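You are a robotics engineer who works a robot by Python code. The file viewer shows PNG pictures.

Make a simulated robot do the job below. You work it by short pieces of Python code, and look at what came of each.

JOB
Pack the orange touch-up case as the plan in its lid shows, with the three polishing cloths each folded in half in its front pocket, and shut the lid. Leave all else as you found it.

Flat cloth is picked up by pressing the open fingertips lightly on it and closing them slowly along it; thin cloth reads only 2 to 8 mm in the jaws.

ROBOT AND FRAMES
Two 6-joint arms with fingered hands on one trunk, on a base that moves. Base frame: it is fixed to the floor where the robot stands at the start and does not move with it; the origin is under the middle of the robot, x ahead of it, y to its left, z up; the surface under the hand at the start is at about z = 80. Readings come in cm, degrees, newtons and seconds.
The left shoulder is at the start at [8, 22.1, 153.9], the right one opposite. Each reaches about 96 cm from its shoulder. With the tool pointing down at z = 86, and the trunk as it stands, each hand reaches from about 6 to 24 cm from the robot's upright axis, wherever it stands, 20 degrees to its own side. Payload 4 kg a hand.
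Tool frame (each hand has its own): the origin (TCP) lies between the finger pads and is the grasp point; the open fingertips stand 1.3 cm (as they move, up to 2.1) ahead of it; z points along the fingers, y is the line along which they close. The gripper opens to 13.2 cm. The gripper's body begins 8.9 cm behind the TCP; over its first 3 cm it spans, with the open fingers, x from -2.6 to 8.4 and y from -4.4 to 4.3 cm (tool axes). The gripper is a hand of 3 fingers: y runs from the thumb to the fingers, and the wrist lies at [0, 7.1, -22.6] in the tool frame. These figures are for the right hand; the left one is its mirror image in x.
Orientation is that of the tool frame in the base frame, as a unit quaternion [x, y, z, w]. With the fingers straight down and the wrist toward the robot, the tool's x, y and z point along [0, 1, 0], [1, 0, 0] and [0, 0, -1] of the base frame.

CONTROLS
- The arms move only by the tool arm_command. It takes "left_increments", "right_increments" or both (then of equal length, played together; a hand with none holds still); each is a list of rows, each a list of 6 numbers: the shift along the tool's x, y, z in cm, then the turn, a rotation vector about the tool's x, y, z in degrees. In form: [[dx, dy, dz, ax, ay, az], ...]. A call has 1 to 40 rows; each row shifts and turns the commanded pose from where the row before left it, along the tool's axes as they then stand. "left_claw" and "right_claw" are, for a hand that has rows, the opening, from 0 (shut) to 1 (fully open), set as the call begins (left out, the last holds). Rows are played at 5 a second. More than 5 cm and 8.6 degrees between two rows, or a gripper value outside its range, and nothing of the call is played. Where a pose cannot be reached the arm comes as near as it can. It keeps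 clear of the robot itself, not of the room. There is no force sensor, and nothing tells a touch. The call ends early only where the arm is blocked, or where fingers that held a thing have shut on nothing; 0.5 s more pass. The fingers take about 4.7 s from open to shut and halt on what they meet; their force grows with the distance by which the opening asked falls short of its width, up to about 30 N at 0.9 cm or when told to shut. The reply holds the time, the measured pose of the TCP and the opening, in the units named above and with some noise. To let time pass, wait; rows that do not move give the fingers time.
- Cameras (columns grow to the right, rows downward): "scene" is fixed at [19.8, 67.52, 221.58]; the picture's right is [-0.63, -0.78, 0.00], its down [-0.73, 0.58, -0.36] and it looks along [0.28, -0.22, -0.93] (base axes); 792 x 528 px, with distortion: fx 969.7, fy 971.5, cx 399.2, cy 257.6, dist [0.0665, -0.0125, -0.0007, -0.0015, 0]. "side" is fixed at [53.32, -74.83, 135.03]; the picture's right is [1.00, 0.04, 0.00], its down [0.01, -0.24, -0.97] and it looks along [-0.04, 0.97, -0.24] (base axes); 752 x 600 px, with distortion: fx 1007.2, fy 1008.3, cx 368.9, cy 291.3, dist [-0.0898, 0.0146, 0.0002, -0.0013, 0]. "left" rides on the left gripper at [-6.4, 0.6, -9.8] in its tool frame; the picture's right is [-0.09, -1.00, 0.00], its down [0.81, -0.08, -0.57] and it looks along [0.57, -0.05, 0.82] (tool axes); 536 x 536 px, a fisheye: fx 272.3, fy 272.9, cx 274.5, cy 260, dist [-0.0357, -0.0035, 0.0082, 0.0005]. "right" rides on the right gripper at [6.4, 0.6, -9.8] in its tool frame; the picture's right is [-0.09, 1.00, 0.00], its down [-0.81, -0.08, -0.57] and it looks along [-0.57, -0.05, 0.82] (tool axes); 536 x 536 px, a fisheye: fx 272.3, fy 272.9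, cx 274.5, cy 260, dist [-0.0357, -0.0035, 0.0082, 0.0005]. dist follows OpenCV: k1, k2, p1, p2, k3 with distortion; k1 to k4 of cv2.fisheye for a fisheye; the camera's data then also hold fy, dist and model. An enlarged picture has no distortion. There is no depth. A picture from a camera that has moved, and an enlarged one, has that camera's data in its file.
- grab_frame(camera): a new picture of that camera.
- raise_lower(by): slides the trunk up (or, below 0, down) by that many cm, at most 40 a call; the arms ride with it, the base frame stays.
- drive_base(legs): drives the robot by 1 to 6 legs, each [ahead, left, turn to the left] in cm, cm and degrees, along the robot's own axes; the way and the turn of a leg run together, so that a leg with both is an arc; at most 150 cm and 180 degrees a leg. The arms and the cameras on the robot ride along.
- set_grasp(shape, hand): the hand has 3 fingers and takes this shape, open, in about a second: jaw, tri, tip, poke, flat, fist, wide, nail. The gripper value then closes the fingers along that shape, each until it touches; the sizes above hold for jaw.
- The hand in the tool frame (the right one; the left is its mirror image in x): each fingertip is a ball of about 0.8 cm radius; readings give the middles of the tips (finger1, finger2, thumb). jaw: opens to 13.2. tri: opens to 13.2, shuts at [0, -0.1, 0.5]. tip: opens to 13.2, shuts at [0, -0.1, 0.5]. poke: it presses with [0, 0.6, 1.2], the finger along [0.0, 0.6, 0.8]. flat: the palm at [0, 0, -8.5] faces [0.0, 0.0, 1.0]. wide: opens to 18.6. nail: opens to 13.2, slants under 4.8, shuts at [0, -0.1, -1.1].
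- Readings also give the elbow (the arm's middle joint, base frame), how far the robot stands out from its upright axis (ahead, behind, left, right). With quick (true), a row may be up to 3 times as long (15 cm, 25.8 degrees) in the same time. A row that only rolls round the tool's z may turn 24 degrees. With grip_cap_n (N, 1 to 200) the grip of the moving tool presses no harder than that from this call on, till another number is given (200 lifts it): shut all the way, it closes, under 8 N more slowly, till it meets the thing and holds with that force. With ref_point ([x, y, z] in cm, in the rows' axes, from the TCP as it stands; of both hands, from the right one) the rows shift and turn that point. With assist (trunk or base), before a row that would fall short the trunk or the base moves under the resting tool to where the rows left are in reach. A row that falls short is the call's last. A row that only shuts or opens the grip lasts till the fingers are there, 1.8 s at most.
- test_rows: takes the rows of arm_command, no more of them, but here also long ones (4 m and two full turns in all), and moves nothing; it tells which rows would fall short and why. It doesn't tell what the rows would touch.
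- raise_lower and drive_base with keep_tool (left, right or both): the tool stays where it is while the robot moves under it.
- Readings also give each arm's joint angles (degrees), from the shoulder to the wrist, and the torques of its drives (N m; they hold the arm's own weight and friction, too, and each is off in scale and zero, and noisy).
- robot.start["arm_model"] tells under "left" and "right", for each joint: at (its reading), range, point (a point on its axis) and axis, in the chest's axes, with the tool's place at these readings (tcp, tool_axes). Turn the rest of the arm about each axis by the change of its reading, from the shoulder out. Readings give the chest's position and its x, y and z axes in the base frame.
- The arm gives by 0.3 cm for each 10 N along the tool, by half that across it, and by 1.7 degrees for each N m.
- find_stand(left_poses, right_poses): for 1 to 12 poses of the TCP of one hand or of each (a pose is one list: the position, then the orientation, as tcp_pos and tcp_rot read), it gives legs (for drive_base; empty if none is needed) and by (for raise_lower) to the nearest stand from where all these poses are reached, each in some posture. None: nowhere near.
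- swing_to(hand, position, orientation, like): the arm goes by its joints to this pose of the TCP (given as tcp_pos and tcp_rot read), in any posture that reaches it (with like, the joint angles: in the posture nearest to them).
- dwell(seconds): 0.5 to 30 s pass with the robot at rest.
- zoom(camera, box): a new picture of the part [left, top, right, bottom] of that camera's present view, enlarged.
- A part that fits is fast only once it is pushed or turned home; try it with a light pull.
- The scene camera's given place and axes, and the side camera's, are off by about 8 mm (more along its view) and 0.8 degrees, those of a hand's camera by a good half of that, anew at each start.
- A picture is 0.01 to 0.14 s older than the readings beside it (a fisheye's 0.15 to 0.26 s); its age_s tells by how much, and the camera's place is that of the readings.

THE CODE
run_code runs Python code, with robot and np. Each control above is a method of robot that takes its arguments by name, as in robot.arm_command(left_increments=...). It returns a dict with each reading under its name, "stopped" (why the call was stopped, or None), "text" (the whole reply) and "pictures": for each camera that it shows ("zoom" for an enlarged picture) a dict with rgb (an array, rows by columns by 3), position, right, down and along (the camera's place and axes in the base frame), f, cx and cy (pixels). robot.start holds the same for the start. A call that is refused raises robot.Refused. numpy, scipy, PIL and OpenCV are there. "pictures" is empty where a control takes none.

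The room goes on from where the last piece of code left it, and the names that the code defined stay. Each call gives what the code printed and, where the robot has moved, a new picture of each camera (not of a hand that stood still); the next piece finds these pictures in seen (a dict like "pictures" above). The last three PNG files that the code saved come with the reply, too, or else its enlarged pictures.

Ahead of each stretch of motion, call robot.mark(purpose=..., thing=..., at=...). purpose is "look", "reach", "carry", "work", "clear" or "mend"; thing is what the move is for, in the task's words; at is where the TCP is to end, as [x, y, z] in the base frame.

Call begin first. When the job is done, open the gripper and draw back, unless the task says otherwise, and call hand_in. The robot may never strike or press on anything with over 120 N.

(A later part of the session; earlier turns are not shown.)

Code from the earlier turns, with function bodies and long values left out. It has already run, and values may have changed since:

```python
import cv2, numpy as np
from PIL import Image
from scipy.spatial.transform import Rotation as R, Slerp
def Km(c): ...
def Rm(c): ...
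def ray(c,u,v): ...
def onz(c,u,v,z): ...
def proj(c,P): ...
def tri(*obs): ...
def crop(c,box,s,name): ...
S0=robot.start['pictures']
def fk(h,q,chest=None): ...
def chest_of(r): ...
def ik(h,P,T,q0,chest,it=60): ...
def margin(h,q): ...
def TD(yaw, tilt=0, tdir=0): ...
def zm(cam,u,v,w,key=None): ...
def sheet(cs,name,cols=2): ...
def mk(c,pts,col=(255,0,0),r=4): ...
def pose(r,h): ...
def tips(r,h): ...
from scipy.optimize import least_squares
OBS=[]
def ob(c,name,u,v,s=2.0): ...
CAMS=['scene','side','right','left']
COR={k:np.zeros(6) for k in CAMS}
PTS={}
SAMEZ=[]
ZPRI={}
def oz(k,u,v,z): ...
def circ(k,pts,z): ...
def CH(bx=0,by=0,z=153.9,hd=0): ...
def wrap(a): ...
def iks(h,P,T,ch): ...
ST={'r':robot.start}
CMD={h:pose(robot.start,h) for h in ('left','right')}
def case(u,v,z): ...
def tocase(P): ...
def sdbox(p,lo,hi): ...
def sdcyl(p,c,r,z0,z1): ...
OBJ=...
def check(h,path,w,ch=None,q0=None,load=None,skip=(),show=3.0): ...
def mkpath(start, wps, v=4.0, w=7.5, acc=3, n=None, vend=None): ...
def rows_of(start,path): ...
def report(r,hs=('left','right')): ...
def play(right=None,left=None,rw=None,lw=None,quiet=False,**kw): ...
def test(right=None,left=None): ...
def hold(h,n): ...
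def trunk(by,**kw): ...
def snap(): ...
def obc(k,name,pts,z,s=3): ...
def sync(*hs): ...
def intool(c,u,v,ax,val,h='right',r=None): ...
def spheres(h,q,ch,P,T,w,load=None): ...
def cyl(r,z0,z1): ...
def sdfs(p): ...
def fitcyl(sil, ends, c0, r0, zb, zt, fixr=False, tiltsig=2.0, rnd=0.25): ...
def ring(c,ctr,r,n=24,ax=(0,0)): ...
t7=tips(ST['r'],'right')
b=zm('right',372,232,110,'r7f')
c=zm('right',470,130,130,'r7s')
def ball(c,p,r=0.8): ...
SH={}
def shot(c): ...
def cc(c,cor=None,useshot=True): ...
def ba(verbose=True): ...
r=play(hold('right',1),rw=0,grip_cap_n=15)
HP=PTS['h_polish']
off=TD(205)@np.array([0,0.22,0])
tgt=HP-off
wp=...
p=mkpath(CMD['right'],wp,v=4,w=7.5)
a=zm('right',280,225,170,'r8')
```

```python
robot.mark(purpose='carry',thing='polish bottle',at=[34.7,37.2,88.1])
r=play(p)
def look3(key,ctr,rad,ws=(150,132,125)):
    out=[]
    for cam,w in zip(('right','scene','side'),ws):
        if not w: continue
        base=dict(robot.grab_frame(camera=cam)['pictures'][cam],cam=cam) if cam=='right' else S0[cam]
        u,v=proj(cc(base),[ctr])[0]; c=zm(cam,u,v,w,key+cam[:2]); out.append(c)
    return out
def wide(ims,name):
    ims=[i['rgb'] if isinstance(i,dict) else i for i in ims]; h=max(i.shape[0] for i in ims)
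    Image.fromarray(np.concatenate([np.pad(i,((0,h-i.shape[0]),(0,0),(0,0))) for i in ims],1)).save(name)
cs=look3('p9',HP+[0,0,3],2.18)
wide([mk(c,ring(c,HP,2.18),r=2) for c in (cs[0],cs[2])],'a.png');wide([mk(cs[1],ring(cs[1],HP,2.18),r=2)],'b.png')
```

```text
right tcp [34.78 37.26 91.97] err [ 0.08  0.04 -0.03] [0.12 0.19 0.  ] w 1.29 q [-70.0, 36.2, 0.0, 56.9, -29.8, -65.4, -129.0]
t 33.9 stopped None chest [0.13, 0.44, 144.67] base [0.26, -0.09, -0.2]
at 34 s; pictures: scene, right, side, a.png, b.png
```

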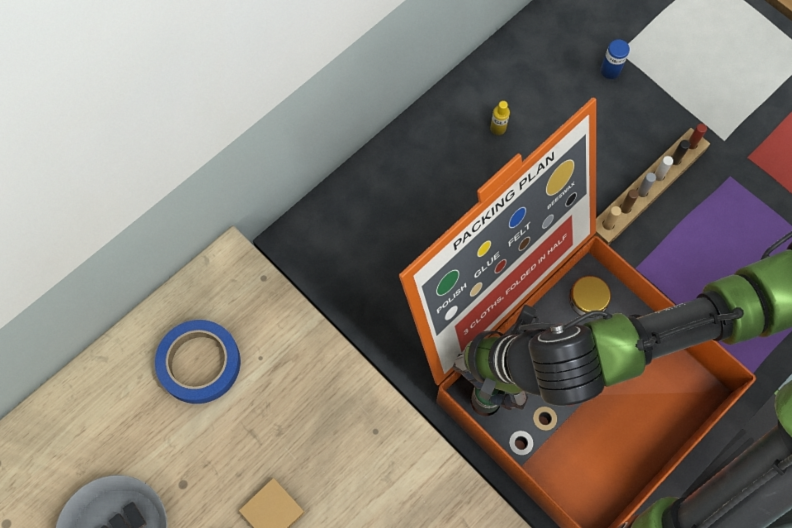

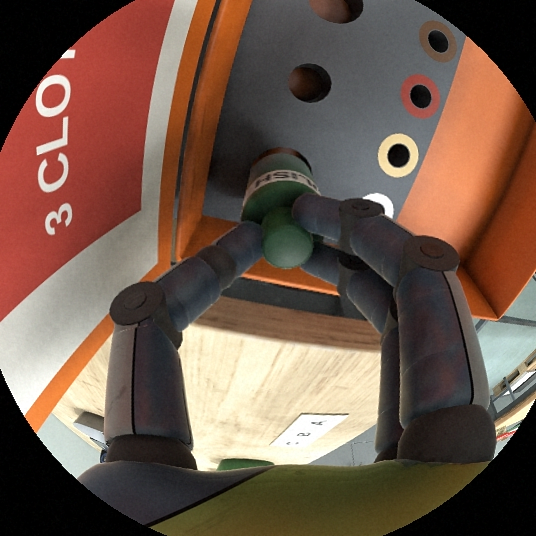

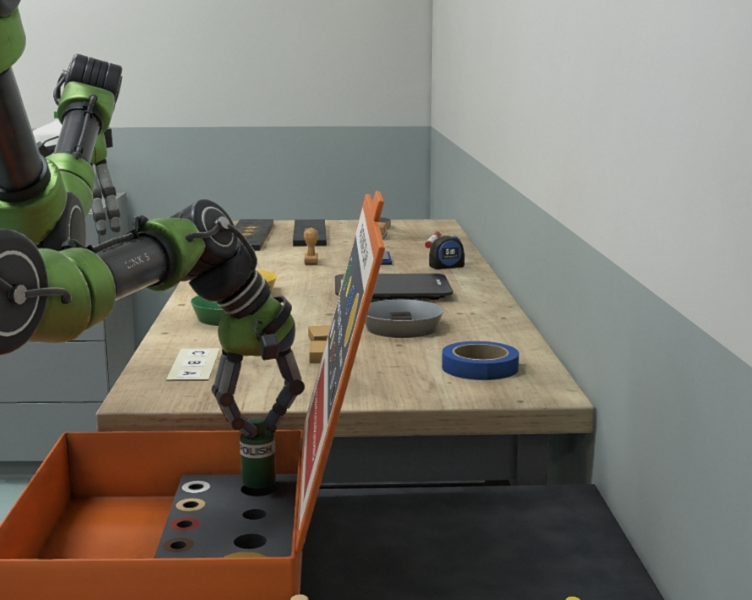

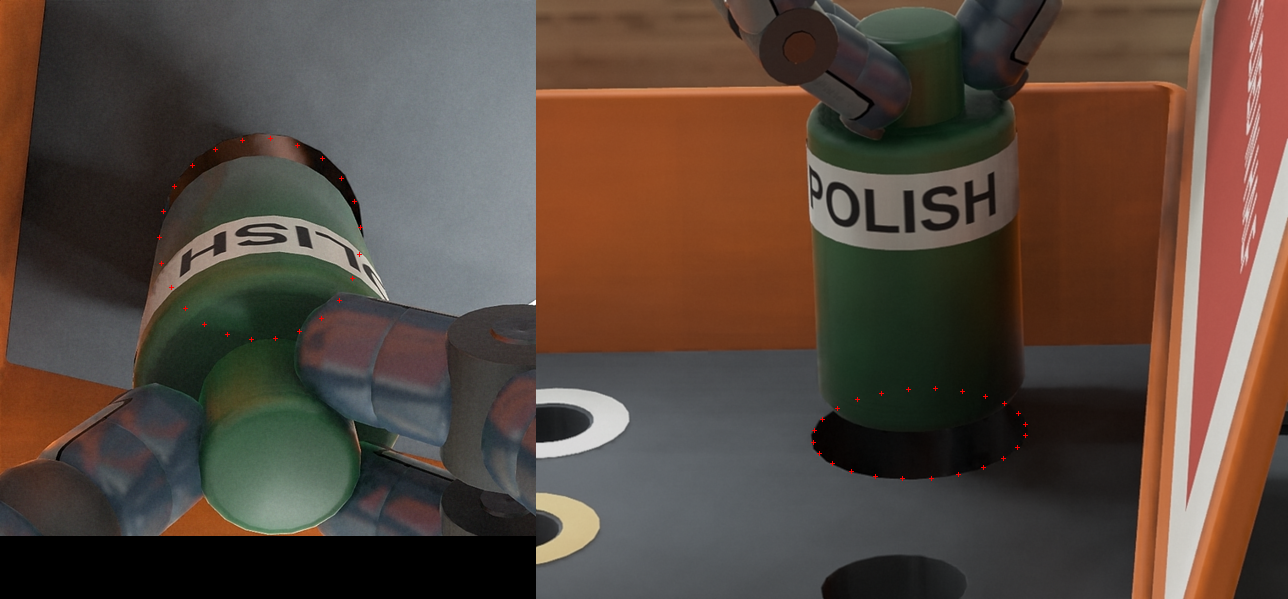

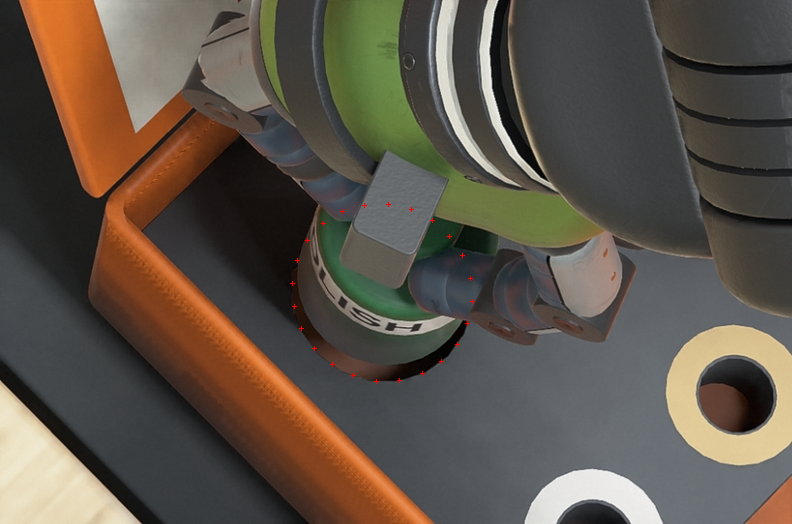

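```python
obc('p9ri','h_polish',[(260,133),(215,145),(175,184),(325,153),(356,198),(362,226)],83.44,3)
ba(['h_polish'])
x=fitcyl([('p9si',271,150),('p9si',282,370),('p9si',481,140),('p9si',488,360)],[('p9si',385,431,0),('p9si',310,416,0),('p9si',465,410,0),('p9ri',262,155,0),('p9ri',205,172,0),('p9ri',325,178,0),('p9sc',385,364,0),('p9sc',320,333,0),('p9sc',299,290,0),('p9sc',445,340,0)],np.array([34.5,37.1]),2.1,84.4,90.7,tiltsig=1,rnd=0.35)
print(x[:2]-PTS['h_polish'][:2])
```

```text
p9ri [34.5  36.98] 4.3
scene [-0.1  -0.42 -0.02 -0.14  0.92  0.31]
side [-0.18 -0.21 -0.67  0.25 -0.35 -0.37]
right [-0.26  0.24  0.4   0.    0.04 -0.01]
left [-0.07  0.13 -0.79 -0.05 -0.05  0.17]
right [ 31.51  10.61 107.35] [-0.07  0.01  0.07 -0.02  0.01 -0.1 ]
right [31.6  10.64 98.15] [-0.02 -0.   -0.    0.   -0.02 -0.  ]
right [ 36.86  31.17 101.79] [-0.01  0.03  0.01 -0.04 -0.01 -0.  ]
right [ 56.38  -5.33 100.63] [ 0.09  0.02 -0.04  0.01  0.09  0.03]
right [ 56.58  14.83 108.44] [ 0.05  0.01 -0.01 -0.03 -0.    0.14]
right [60.8  18.65 98.64] [ 0.03  0.03  0.01 -0.02  0.03  0.01]
right [ 60.84  18.68 112.56] [-0.03 -0.02 -0.02  0.07 -0.09 -0.01]
h_polish [34.51 37.08 83.42] [0.02 0.03 0.03]
fixed [0.05 0.08 0.01 0.27 0.13 0.15 0.18 0.07 0.1  0.07 0.07 0.04 0.17 0.08 0.06]
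bottom [34.59 37.13 84.32] tilt [-0.82 -0.78] r 2.08 L 6.30 res [ 1.5  0.7  0.9  0.4  0.6 -0.6  1.1 -0.9 -1.2 -0.5 -0.7 -0.8 -0.3 -0.9]
[0.08 0.05]
at 34 s; pictures: none, as the robot has not moved
```

```python
def insert(dxy,drop,gap=0.9):
    P,T=CMD['right']; xy=P[:2]+dxy; zs=[0.35,gap*0.5+0.35,gap+0.3]
    rest=drop-zs[-1]; n=int(np.ceil(rest/0.7)); zs+=list(zs[-1]+rest*np.sin(np.arange(1,n+1)/n*np.pi/2)**1.3)
    r=play([(np.r_[xy,P[2]-z],T) for z in zs]); print(r['right_joint torques']); return r
r=insert([-0.06,-0.03],3.8)
cs=look3('p10',HP+[0,0,2],2.18,(150,0,125)); wide(cs,'a.png')
```

```text
right tcp [34.69 37.29 88.15] err [ 0.05  0.1  -0.05] [0.12 0.19 0.  ] w 1.29 q [-70.1, 37.2, 0.0, 48.7, -31.8, -59.3, -124.8]
t 35.6 stopped None chest [0.14, 0.45, 144.67] base [0.26, -0.09, -0.2]
[0.21, 25.35, -4.53, 8.59, -0.59, 0.21, -0.04]
at 36 s; pictures: scene, right, side, a.png
```

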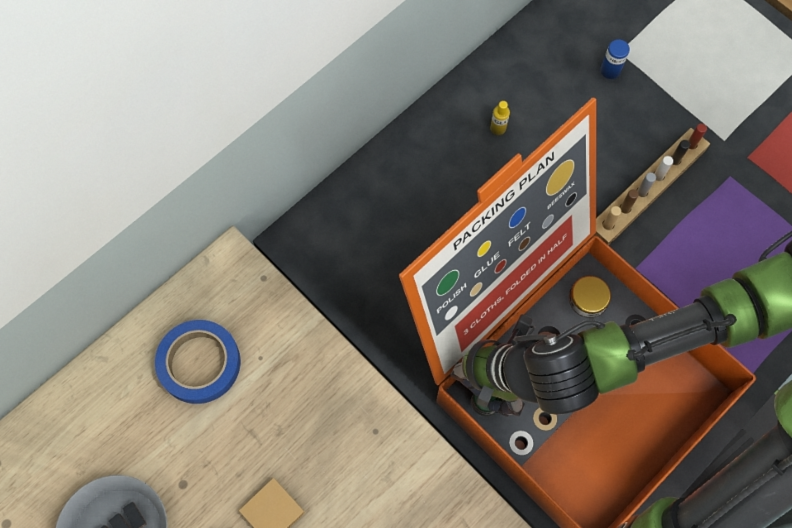

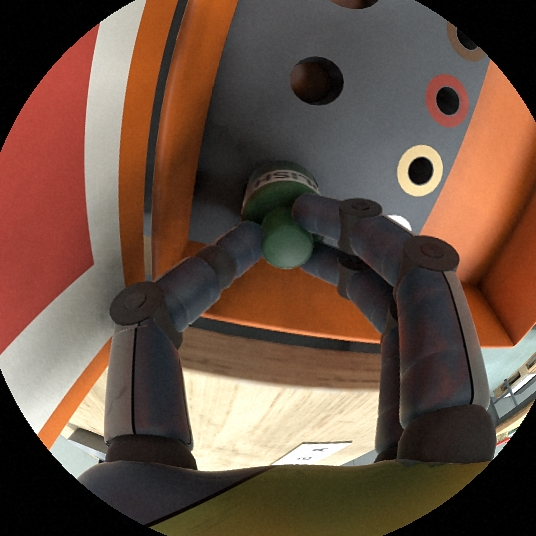

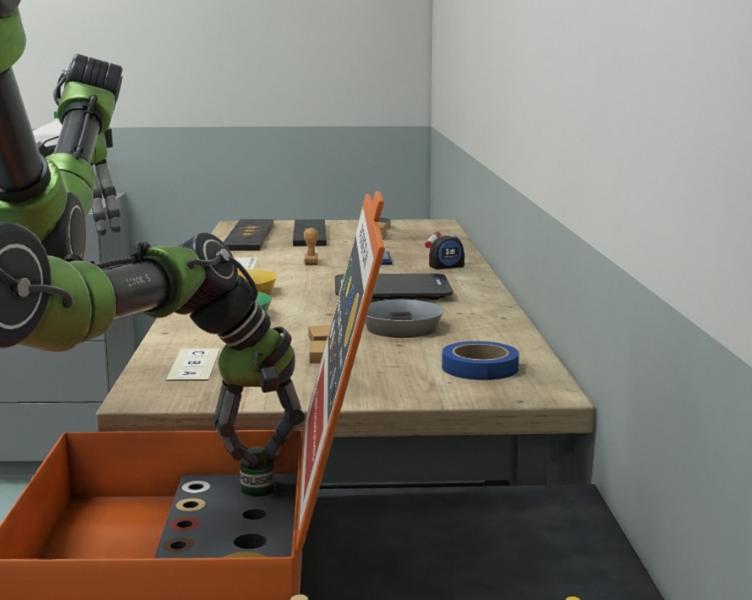

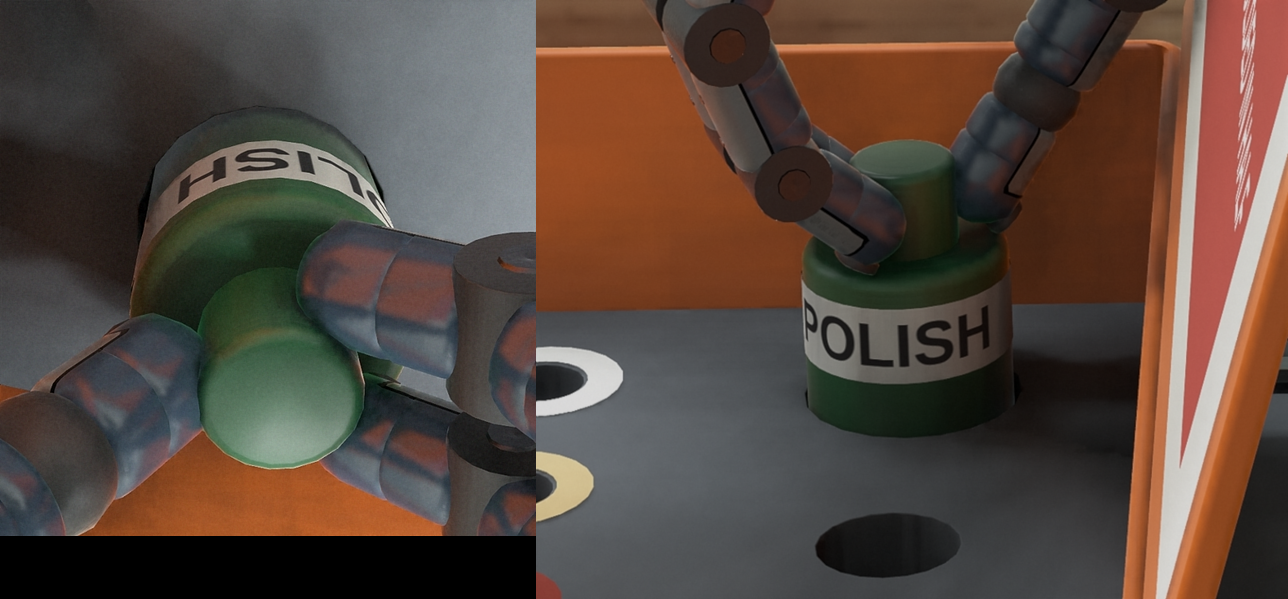

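```python
P0,T0=CMD['right']; OBJ['polish']=((34.5,37.1),2.1,86.7);OBJ['polishcap']=((34.5,37.1),1.05,88.4)
G=PTS['glue']; OBJ['glue']=(tuple(G[:2]),1.3,85.7);OBJ['gluecap']=(tuple(G[:2]),.75,87.9)
wp=[((P0[0]-.1,P0[1],91),TD(205)),((33.5,31,93.5),TD(203)),((33.5,14,94.5),TD(193)),((41,1,94.5),TD(184)),((56,0,94),TD(180)),((66.8,4.5,92.5),TD(180)),((G[0]+.3,G[1],90.6),TD(180))]
p=mkpath(CMD['right'],wp,v=4.3,w=7.5);Q=check('right',p,2.9)
check('right',[(np.array([G[0]+.3,G[1],87.4]),TD(180))],2.9,q0=Q[-1])
robot.mark(purpose='clear',thing='polish bottle',at=[float(v) for v in P0])
r=play(hold('right',1),rw=2.9)
robot.mark(purpose='reach',thing='glue bottle',at=[68.0,5.0,87.4])
r=play(p)
a=zm('right',280,200,130,'r11');b=zm('side',258,470,125,'s11')
wide([mk(a,ring(a,(G[0],G[1],87.75),.75),r=2),b],'a.png')
```

```text
right 20 rows; ik err 0.01 margin 20 at 15 max dq 12.9 end q [ -27.   37.    0.   53.  -21.  -55. -147.] {'lid': (0.5, 'finger', 0), 'walls': (1.2, 'finger', 0), 'polish': (0.9, 'finger', 0), 'polishcap': (0.5, 'finger', 0), 'gluecap': (1.9, 'finger', 19)}
right 1 rows; ik err 0.00 margin 28 at 0 max dq 0 end q [ -27.   38.    0.   45.  -23.  -49. -144.] {'glue': (0.8, 'finger', 0), 'gluecap': (0.7, 'finger', 0)}
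right tcp [34.68 37.3  88.19] err [ 0.04  0.11 -0.01] [0.12 0.19 0.  ] w 2.82 q [-70.1, 37.2, 0.0, 48.7, -31.8, -59.3, -124.8]
t 36.7 stopped None chest [0.13, 0.44, 144.67] base [0.26, -0.09, -0.2]
right tcp [68.01  4.89 90.63] err [-0.   -0.09  0.03] [ 0.    0.32 -0.16] w 2.82 q [-26.9, 35.7, 0.0, 55.5, -20.3, -56.3, -147.0]
t 41.2 stopped None chest [0.25, 0.31, 144.67] base [0.26, -0.09, -0.2]
at 41 s; pictures: scene, right, side, a.png
```

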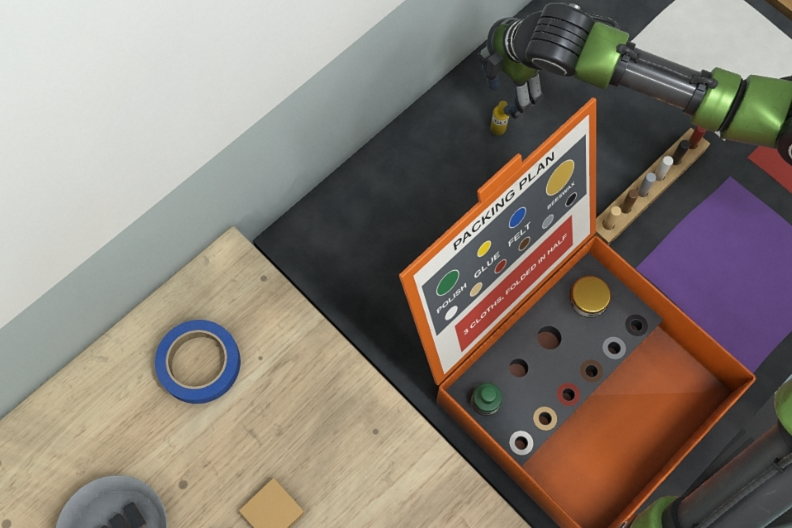

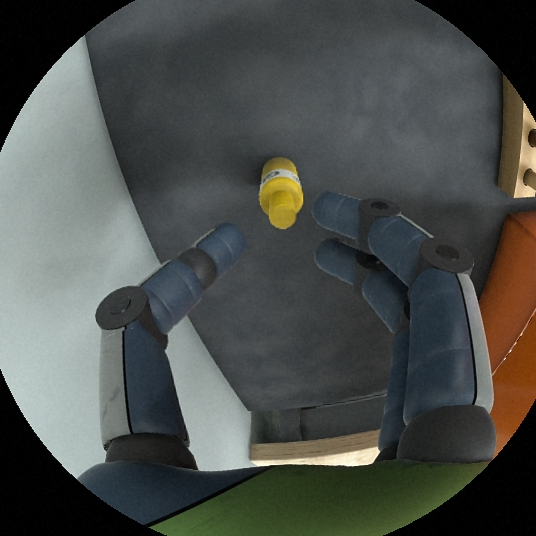

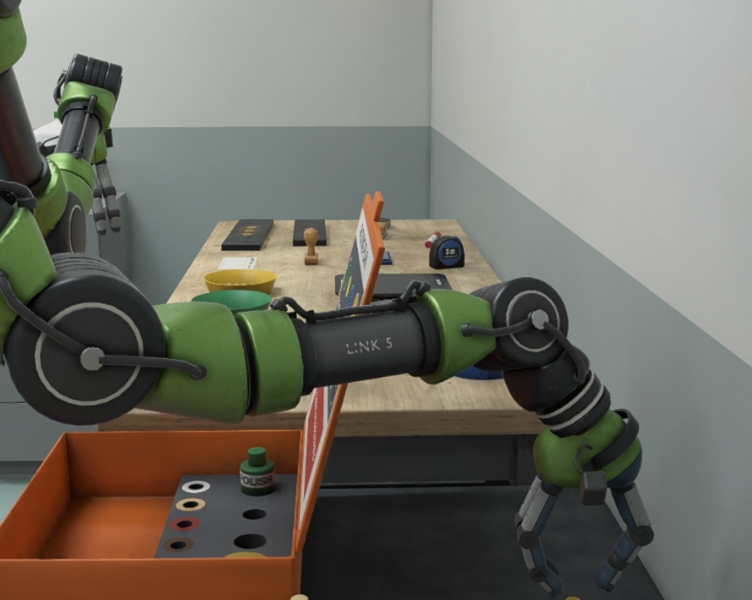

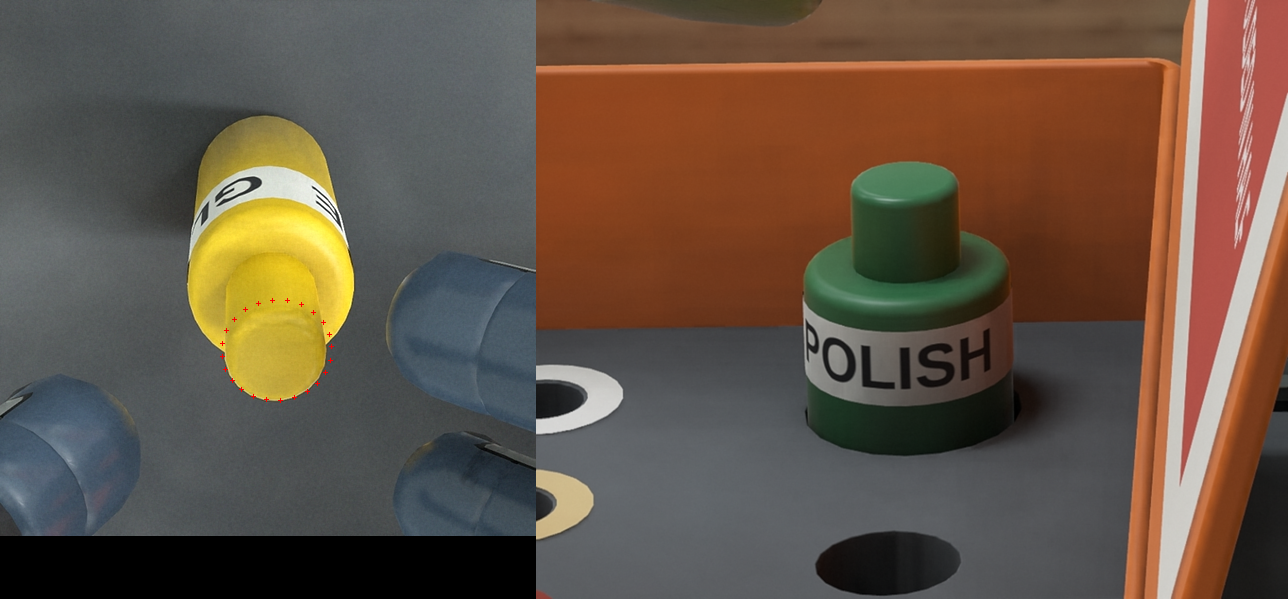

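```python
p=mkpath(CMD['right'],[((G[0]+.22,G[1]+.08,85.4),TD(180))],v=1.3,acc=2);Q=check('right',p,4.3)
r=play(p,rw=4.3)
r=play(hold('right',1),rw=0,grip_cap_n=12)
print(r['right_fingertips']); assert r['right_width']>1.2
OBJ.pop('glue');OBJ.pop('gluecap')
HG=PTS['h_glue']; tgt=HG-TD(215)@np.array([0,0.2,0])
wp=[((66.8,4.5,90.5),TD(180)),((56,0,96.5),TD(180)),((41,1.5,97.5),TD(186)),((33.8,13,96.5),TD(198)),((34,26,93),TD(213)),((tgt[0],tgt[1],90.6),TD(215)),((tgt[0],tgt[1],89.6),TD(215))]
p=mkpath(CMD['right'],wp,v=4.2,w=7.5);Q=check('right',p,2,load=cyl(1.3,-.3,5.3))
check('right',[(np.array([tgt[0],tgt[1],85.8]),TD(215))],3.2,q0=Q[-1])
robot.mark(purpose='carry',thing='glue bottle',at=[float(tgt[0]),float(tgt[1]),85.8])
r=play(p)
cs=look3('p12',HG+[0,0,2.5],1.4,(130,132,125))
wide([mk(c,ring(c,HG,1.4),r=2) for c in (cs[0],cs[2])],'a.png');wide([mk(cs[1],ring(cs[1],HG,1.4),r=2)],'b.png')
```

```text
right 6 rows; ik err 0.00 margin 26 at 0 max dq 3.6 end q [ -27.   39.    0.   40.  -24.  -45. -141.] {'glue': (0.8, 'finger', 4), 'gluecap': (1.3, 'finger', 2)}
right tcp [67.96  5.04 85.35] err [ 0.03 -0.02 -0.05] [0.   0.16 0.  ] w 4.22 q [-27.0, 38.1, 0.0, 42.3, -23.7, -46.2, -141.6]
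t 42.8 stopped None chest [0.26, 0.32, 144.67] base [0.26, -0.09, -0.2]
right tcp [67.94  5.03 85.34] err [ 0.01 -0.03 -0.06] [0.   0.16 0.  ] w 1.87 q [-27.0, 38.1, 0.0, 42.3, -23.7, -46.2, -141.6]
t 44.5 stopped None chest [0.26, 0.32, 144.67] base [0.26, -0.09, -0.2]
[[1.24, 1.59, 0.55], [-1.18, 1.63, 0.52], [0.05, -1.87, 0.27]]
right 19 rows; ik err 0.01 margin 19 at 5 max dq 14.0 end q [ -66.   24.    0.   73.  -22.  -63. -145.] {'lid': (1.2, 'finger', 18), 'walls': (2.0, 'finger', 18), 'foam': (0.8, 'load', 18), 'table': (0.6, 'load', 0)}
right 1 rows; ik err 0.00 margin 30 at 0 max dq 0 end q [ -66.   24.    0.   66.  -23.  -57. -142.] {'lid': (-0.1, 'finger', 0), 'walls': (0.0, 'finger', 0), 'foam': (1.1, 'finger', 0)}
right tcp [35.28 30.28 89.63] err [-0.    0.06  0.03] [-0.1   0.05 -0.28] w 1.77 q [-66.0, 23.1, 0.0, 74.3, -21.8, -63.4, -144.9]
t 48.9 stopped None chest [0.12, 0.38, 144.67] base [0.26, -0.09, -0.2]
at 49 s; pictures: scene, right, side, a.png, b.png
```

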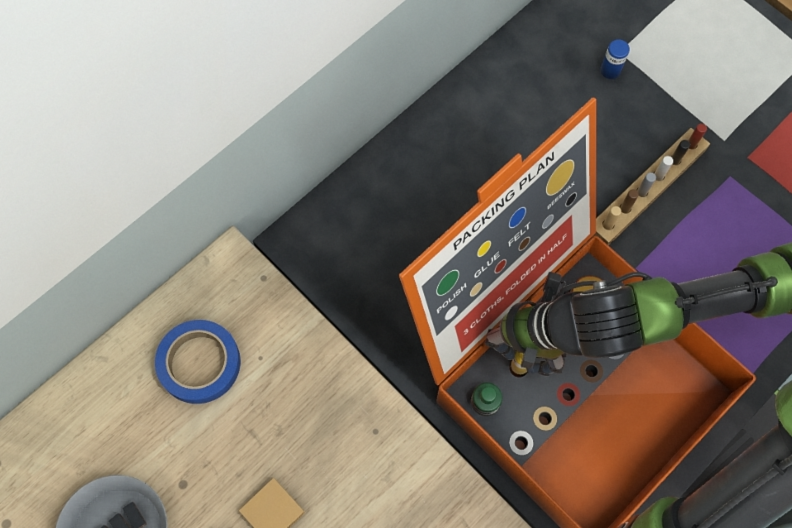

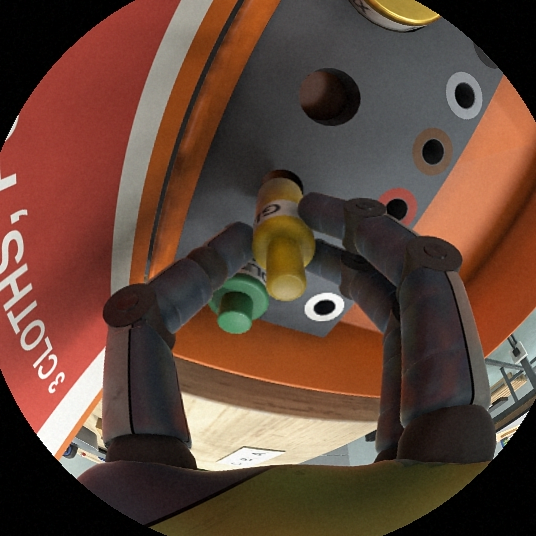

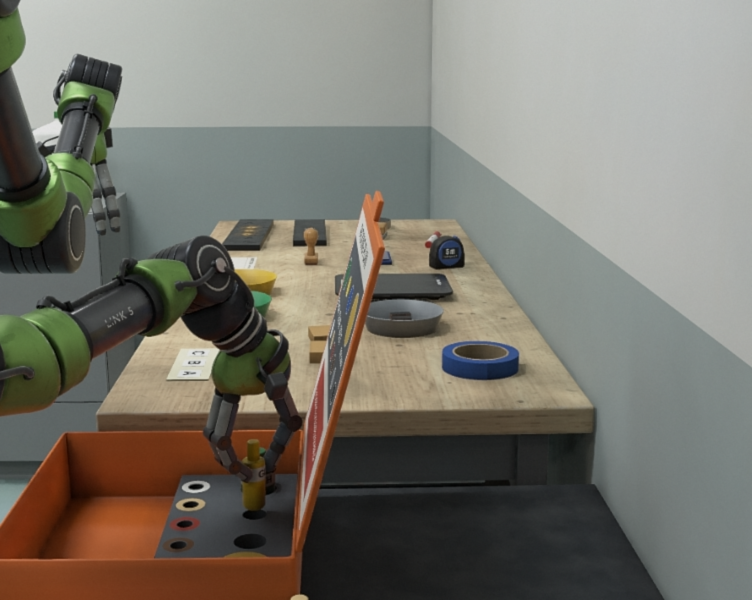

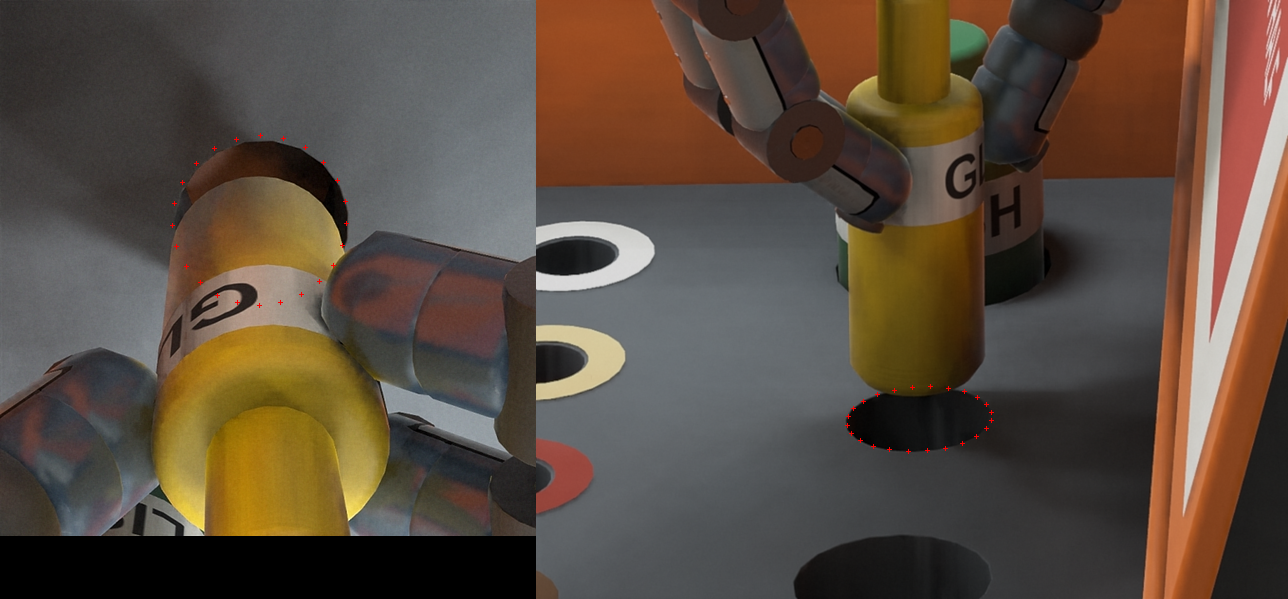

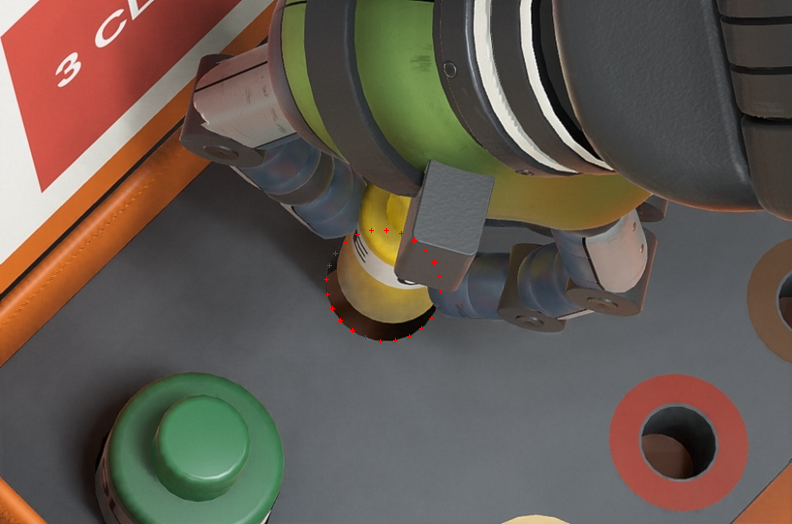

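```python
obc('p12ri','h_glue',[(262,140),(215,153),(180,200),(322,166),(348,215)],83.43,3)
ba(['h_glue'])
x=fitcyl([('p12si',311,110),('p12si',314,340),('p12si',446,100),('p12si',449,340)],[('p12si',383,396,0),('p12si',335,384,0),('p12si',430,382,0),('p12ri',257,177,0),('p12ri',205,192,0),('p12ri',315,197,0),('p12sc',388,323,0),('p12sc',350,306,0),('p12sc',337,275,0),('p12sc',425,308,0)],np.array([35.1,30.1]),1.3,84.4,90,tiltsig=1,rnd=0.3)
d=PTS['h_glue'][:2]-x[:2]-x[3:5]*1.0; print(d)
P,T=CMD['right']; xy=P[:2]+d+(TD(215)@[0,.2,0]-TD(225)@[0,.2,0])[:2]; drop=x[2]-80.5
zs=[0.15,0.45,0.8,1.25]+list(1.25+(drop-1.25)*np.array([.28,.58,.85,1]))
p=[(np.r_[xy,P[2]-z],TD(y)) for z,y in zip(zs,[218,222,225,225,225,225,225,225])]
check('right',p,3.0); print(drop,intool(snap()['right'],127,301,0,1.0))
```

```text
p12ri [35.06 30.14] 2.77
scene [-0.09 -0.44 -0.05 -0.16  0.92  0.3 ]
side [-0.16 -0.2  -0.7   0.26 -0.36 -0.36]
right [-0.26  0.24  0.4   0.    0.04 -0.01]
left [-0.07  0.13 -0.79 -0.05 -0.05  0.17]
right [ 31.51  10.61 107.35] [-0.06  0.01  0.07 -0.02  0.02 -0.09]
right [31.6  10.64 98.15] [-0.02 -0.   -0.    0.   -0.02 -0.  ]
right [ 36.86  31.17 101.79] [-0.01  0.04  0.01 -0.04 -0.01 -0.  ]
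right [38.34 24.67 99.47] [-0.01 -0.02 -0.    0.02 -0.01 -0.  ]
right [ 56.38  -5.33 100.63] [ 0.09  0.02 -0.04  0.    0.09  0.03]
right [ 56.58  14.83 108.44] [ 0.05  0.01 -0.01 -0.03 -0.    0.14]
right [60.8  18.65 98.64] [ 0.03  0.03  0.01 -0.02  0.03  0.01]
right [ 60.84  18.68 112.56] [-0.03 -0.02 -0.02  0.07 -0.09 -0.01]
h_glue [35.1  30.11 83.44] [0.02 0.01 0.03 0.01]
fixed [0.04 0.08 0.02 0.28 0.13 0.14 0.18 0.07 0.1  0.07 0.07 0.05 0.17 0.08 0.07]
bottom [35.12 30.15 84.43] tilt [ 0.37 -0.22] r 1.27 L 5.60 res [ 0.4  1.5  0.5  0.1  1.  -0.4  0.1 -0.9  0.7 -1.1 -0.5 -0.1 -0.7 -1. ]
[-0.03 -0.04]
right 8 rows; ik err 0.01 margin 15 at 2 max dq 4.7 end q [ -65.   23.    0.   68.  -15.  -53. -155.] {'lid': (0.5, 'finger', 7), 'walls': (0.3, 'finger', 7), 'foam': (1.0, 'finger', 7), 'polish': (2.5, 'finger', 7)}
3.9349900530404938 [ 1.   -4.77 -4.19]
at 49 s; pictures: none, as the robot has not moved
```

```python
r=play(p);print(r['right_joint torques'])
cs=look3('p13',HG+[0,0,2],1.4,(150,0,125)); wide(cs,'a.png')
```

```text
right tcp [35.32 30.26 85.74] err [0.09 0.05 0.07] [ 0.    0.   -0.18] w 1.77 q [-64.8, 22.3, 0.0, 68.9, -15.8, -53.9, -155.0]
t 50.9 stopped None chest [0.13, 0.39, 144.67] base [0.26, -0.09, -0.2]
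[-0.06, 20.05, -4.9, 8.82, -0.42, 0.4, -0.03]
at 51 s; pictures: scene, right, side, a.png
```

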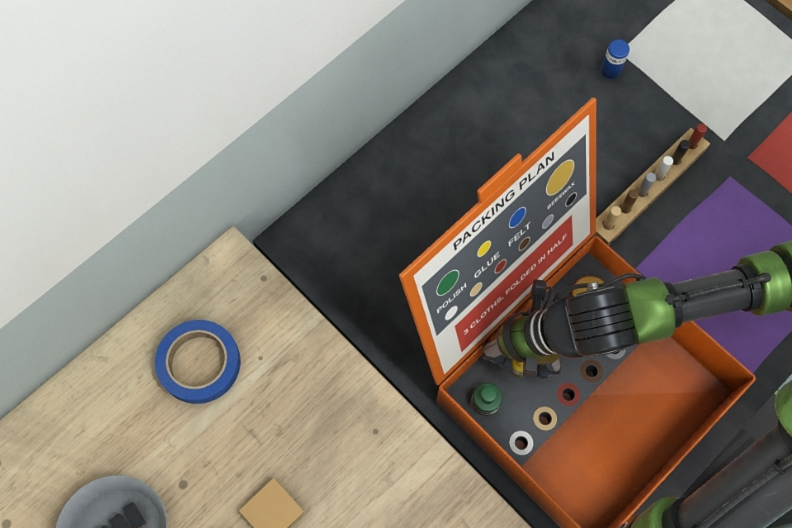

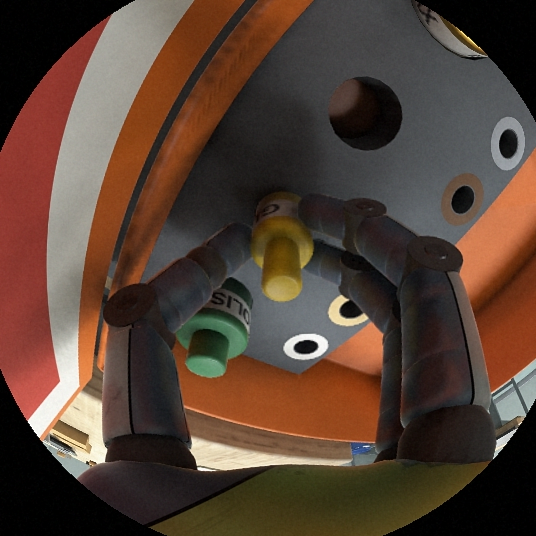

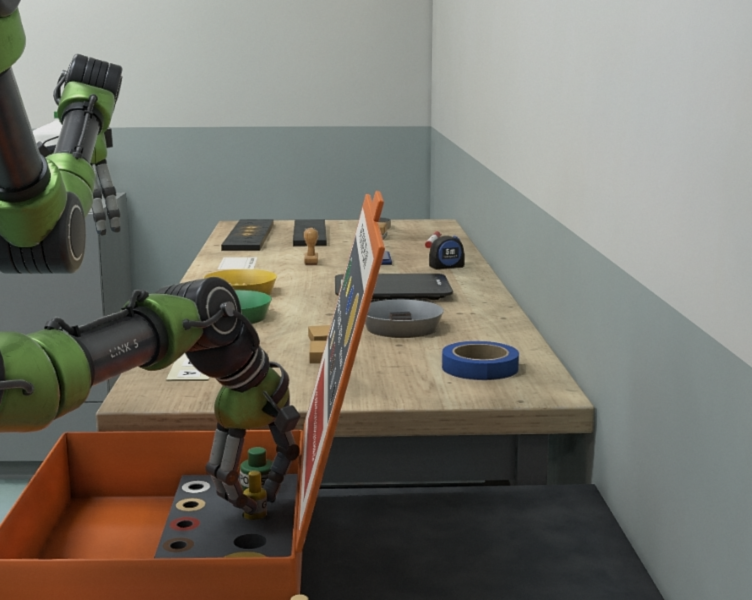

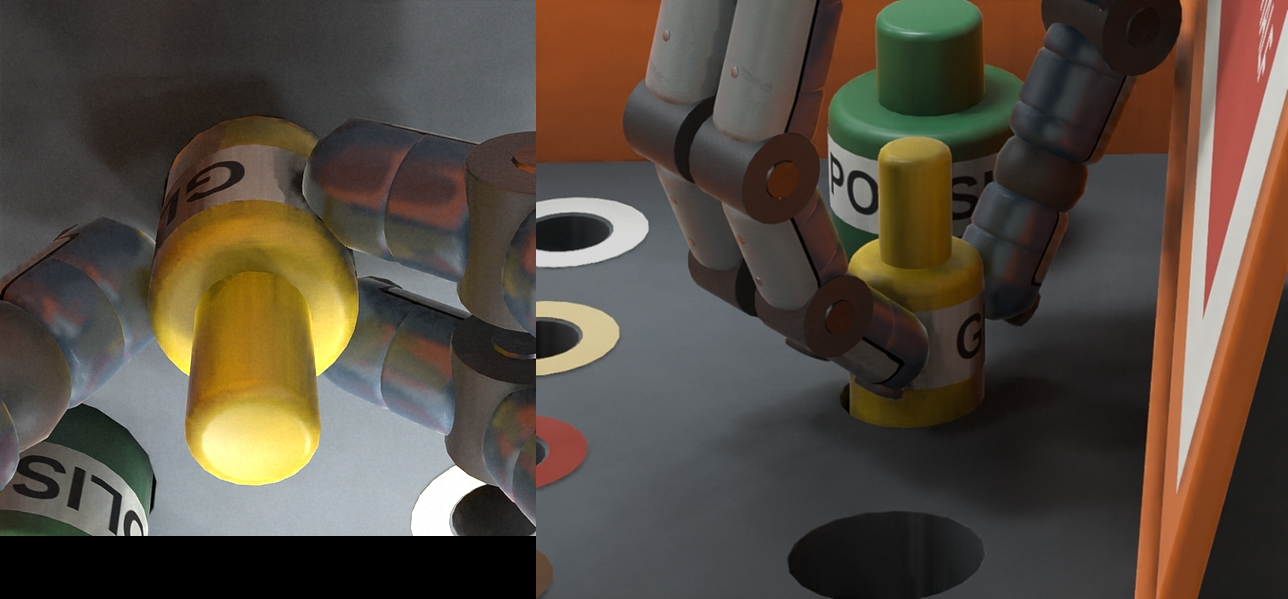

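```python
P0,T0=CMD['right']; OBJ['glue']=((35.1,30.1),1.3,86.1);OBJ['gluecap']=((35.1,30.1),.72,88.3)
F=PTS['felt']; OBJ['felt']=(tuple(F[:2]),1.7,86.9)
wp=[((P0[0]-.1,P0[1],88.5),TD(225)),((P0[0]-.4,P0[1]-.3,91),TD(222)),((34,22,93.5),TD(208)),((36,9,94.5),TD(191)),((47,-5,94.5),TD(172)),((61,-15.5,92),TD(161)),((F[0]+.1,F[1],89.8),TD(160))]
p=mkpath(CMD['right'],wp,v=4.3,w=7.5);Q=check('right',p,3.0)
check('right',[(np.array([F[0]+.1,F[1],86.2]),TD(160))],5,q0=Q[-1])
robot.mark(purpose='clear',thing='glue bottle',at=[float(v) for v in P0])
r=play(hold('right',1),rw=3.0)
robot.mark(purpose='reach',thing='felt pads',at=[64.1,-16.8,86.2])
r=play(p)
a=zm('right',280,200,130,'r14');b=zm('side',258,490,125,'s14')
wide([mk(a,ring(a,(F[0],F[1],86.55),1.7),r=2),b],'a.png')
```

```text
right 19 rows; ik err 0.01 margin 15 at 1 max dq 9.4 end q [  -9.   19.    0.   80.  -20.  -64. -148.] {'lid': (0.7, 'finger', 0), 'walls': (0.8, 'finger', 0), 'foam': (1.7, 'finger', 0), 'felt': (1.7, 'finger', 18), 'polish': (2.6, 'finger', 0), 'glue': (0.3, 'finger', 0), 'gluecap': (0.9, 'finger', 1)}
right 1 rows; ik err 0.00 margin 26 at 0 max dq 0 end q [  -9.   19.    0.   74.  -21.  -59. -146.] {'felt': (0.9, 'finger', 0)}
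right tcp [35.28 30.22 85.68] err [0.05 0.01 0.01] [ 0.    0.   -0.18] w 2.86 q [-64.8, 22.2, 0.0, 69.0, -15.8, -53.8, -154.9]
t 52.1 stopped None chest [0.12, 0.39, 144.67] base [0.26, -0.09, -0.2]
right tcp [ 63.92 -16.84  89.79] err [-0.17 -0.05 -0.01] [ 0.08  0.48 -0.11] w 2.86 q [-8.6, 18.5, 0.0, 81.4, -19.7, -65.3, -148.6]
t 56.4 stopped None chest [0.23, 0.24, 144.67] base [0.26, -0.09, -0.2]
at 56 s; pictures: scene, right, side, a.png
```

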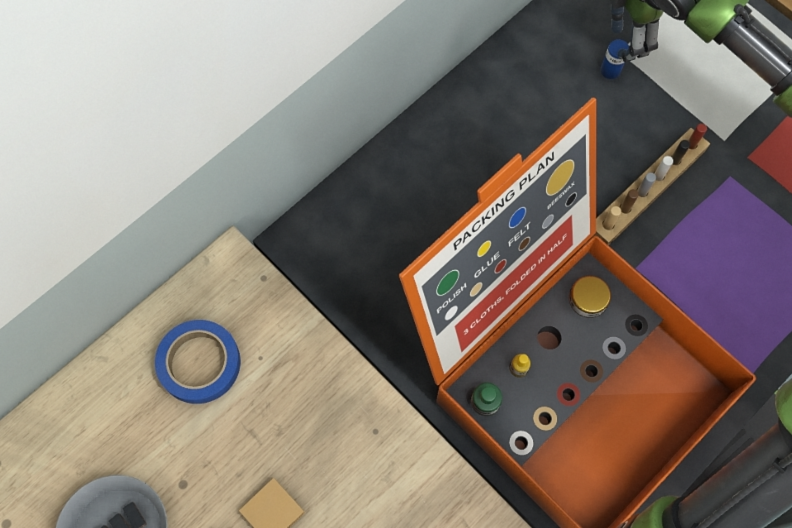

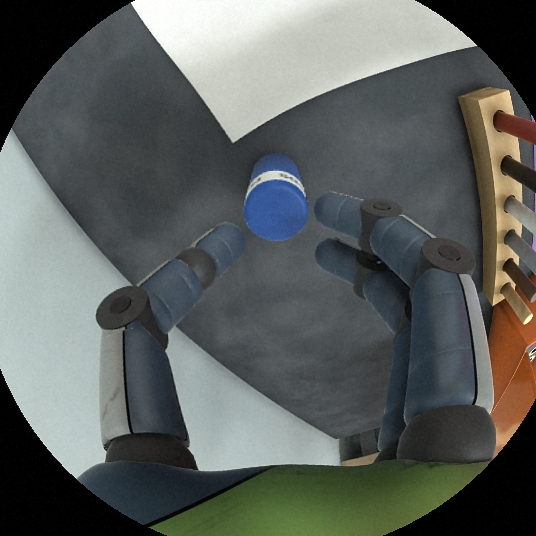

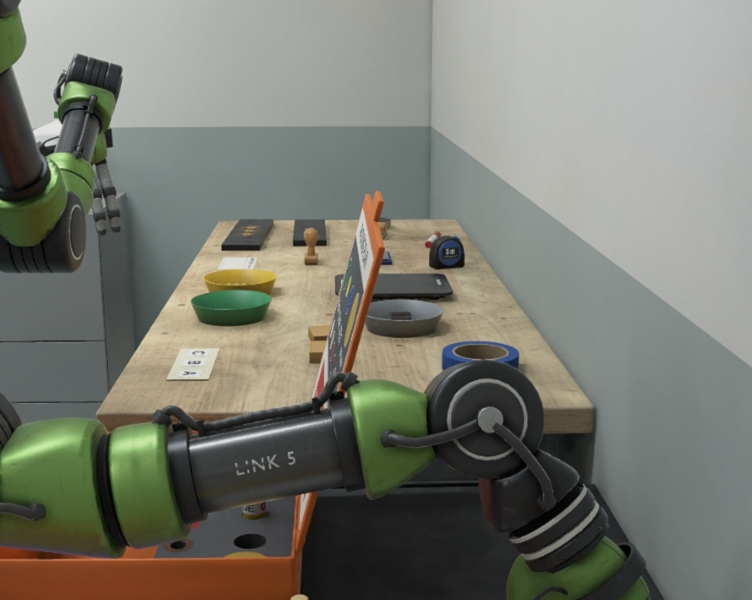

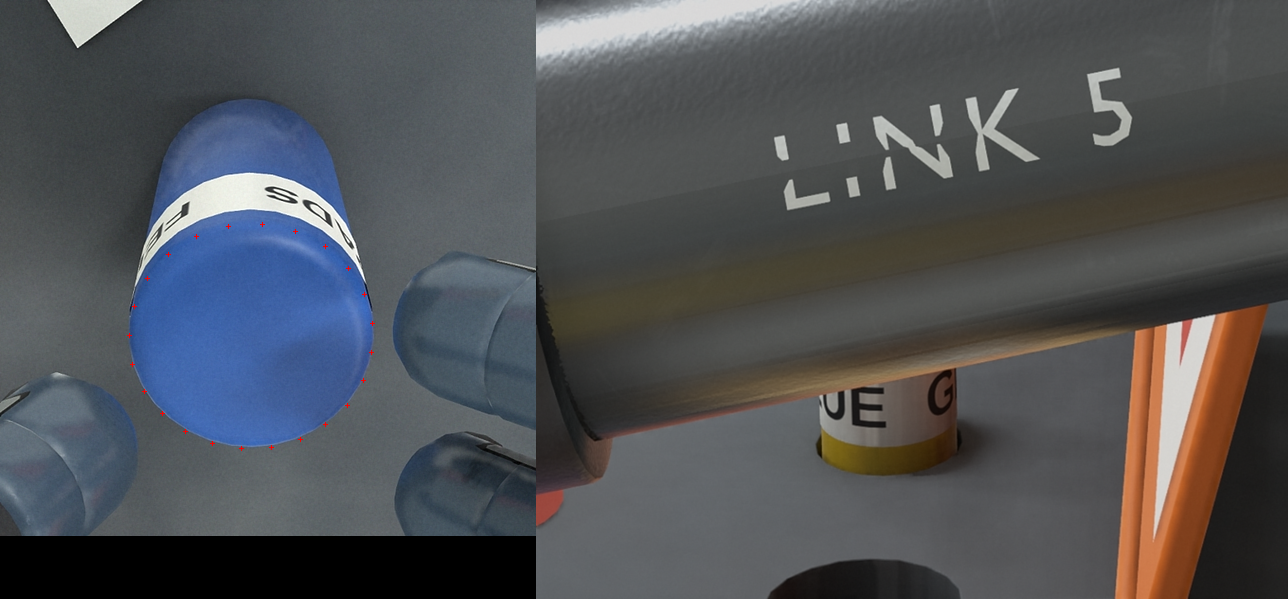

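```python
p=mkpath(CMD['right'],[((F[0]+.2,F[1]-.03,86.25),TD(160))],v=1,acc=3.5,vend=2,n=7)
print([round(x[0][2],1) for x in p])
r=play(p,rw=5.1)
r=play(hold('right',1),rw=0,grip_cap_n=12)
print(r['right_fingertips']); assert r['right_width']>2
OBJ.pop('felt')
HF=PTS['h_felt']; tgt=HF-TD(148)@np.array([0,0.12,0])
wp=[((63.3,-16.3,91),TD(160)),((55,-11,97),TD(163)),((42,-1,98),TD(166)),((35,11,96.5),TD(160)),((35.3,21,93.3),TD(149)),((tgt[0],tgt[1],91.3),TD(148)),((tgt[0],tgt[1],90.4),TD(148))]
p=mkpath(CMD['right'],wp,v=4.2,w=7.5);Q=check('right',p,2.8,load=cyl(1.7,-.6,6.2))
check('right',[(np.array([tgt[0],tgt[1],86.6]),TD(148))],4,q0=Q[-1])
assert min(margin('right',q) for q in Q)>1
robot.mark(purpose='carry',thing='felt pads',at=[float(tgt[0]),float(tgt[1]),86.6])
r=play(p)
cs=look3('p15',HF+[0,0,2.5],1.8,(150,132,125))
wide([mk(c,ring(c,HF,1.8),r=2) for c in (cs[0],cs[2])],'a.png');wide([mk(cs[1],ring(cs[1],HF,1.8),r=2)],'b.png')
```

```text
[np.float64(89.7), np.float64(89.3), np.float64(88.7), np.float64(87.9), np.float64(87.1), np.float64(86.5), np.float64(86.2)]
right tcp [ 64.07 -16.81  86.26] err [-0.12  0.01  0.01] [-0.01  0.41  0.05] w 5.0 q [-8.6, 18.7, 0.0, 75.3, -20.8, -59.6, -146.3]
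t 58.1 stopped None chest [0.22, 0.24, 144.67] base [0.26, -0.09, -0.2]
right tcp [ 64.07 -16.81  86.25] err [-0.12  0.01  0.  ] [-0.01  0.41  0.05] w 2.48 q [-8.6, 18.7, 0.0, 75.3, -20.8, -59.6, -146.3]
t 59.8 stopped None chest [0.22, 0.24, 144.67] base [0.26, -0.09, -0.2]
[[1.18, 2.22, 0.47], [-1.15, 2.2, 0.54], [0.01, -2.16, 0.37]]
right 18 rows; ik err 0.01 margin 10 at 14 max dq 10.6 end q [ -66.   26.    0.   71.  -40. -101.  -88.] {'lid': (1.6, 'finger', 17), 'walls': (1.3, 'load', 12), 'foam': (0.7, 'load', 17), 'table': (0.5, 'load', 0), 'wax': (2.6, 'load', 14)}
right 1 rows; ik err 0.00 margin 19 at 0 max dq 0 end q [-66.  26.   0.  65. -40. -96. -84.] {'lid': (0.4, 'finger', 0), 'walls': (0.5, 'finger', 0), 'foam': (1.9, 'finger', 0), 'glue': (2.1, 'finger', 0), 'gluecap': (2.4, 'finger', 0)}
right tcp [35.78 23.49 90.47] err [0.02 0.03 0.07] [-0.04 -0.16  0.15] w 2.41 q [-66.2, 24.9, 0.0, 72.9, -40.6, -101.1, -88.8]
t 63.9 stopped None chest [0.12, 0.37, 144.67] base [0.26, -0.09, -0.2]
at 64 s; pictures: scene, right, side, a.png, b.png
```

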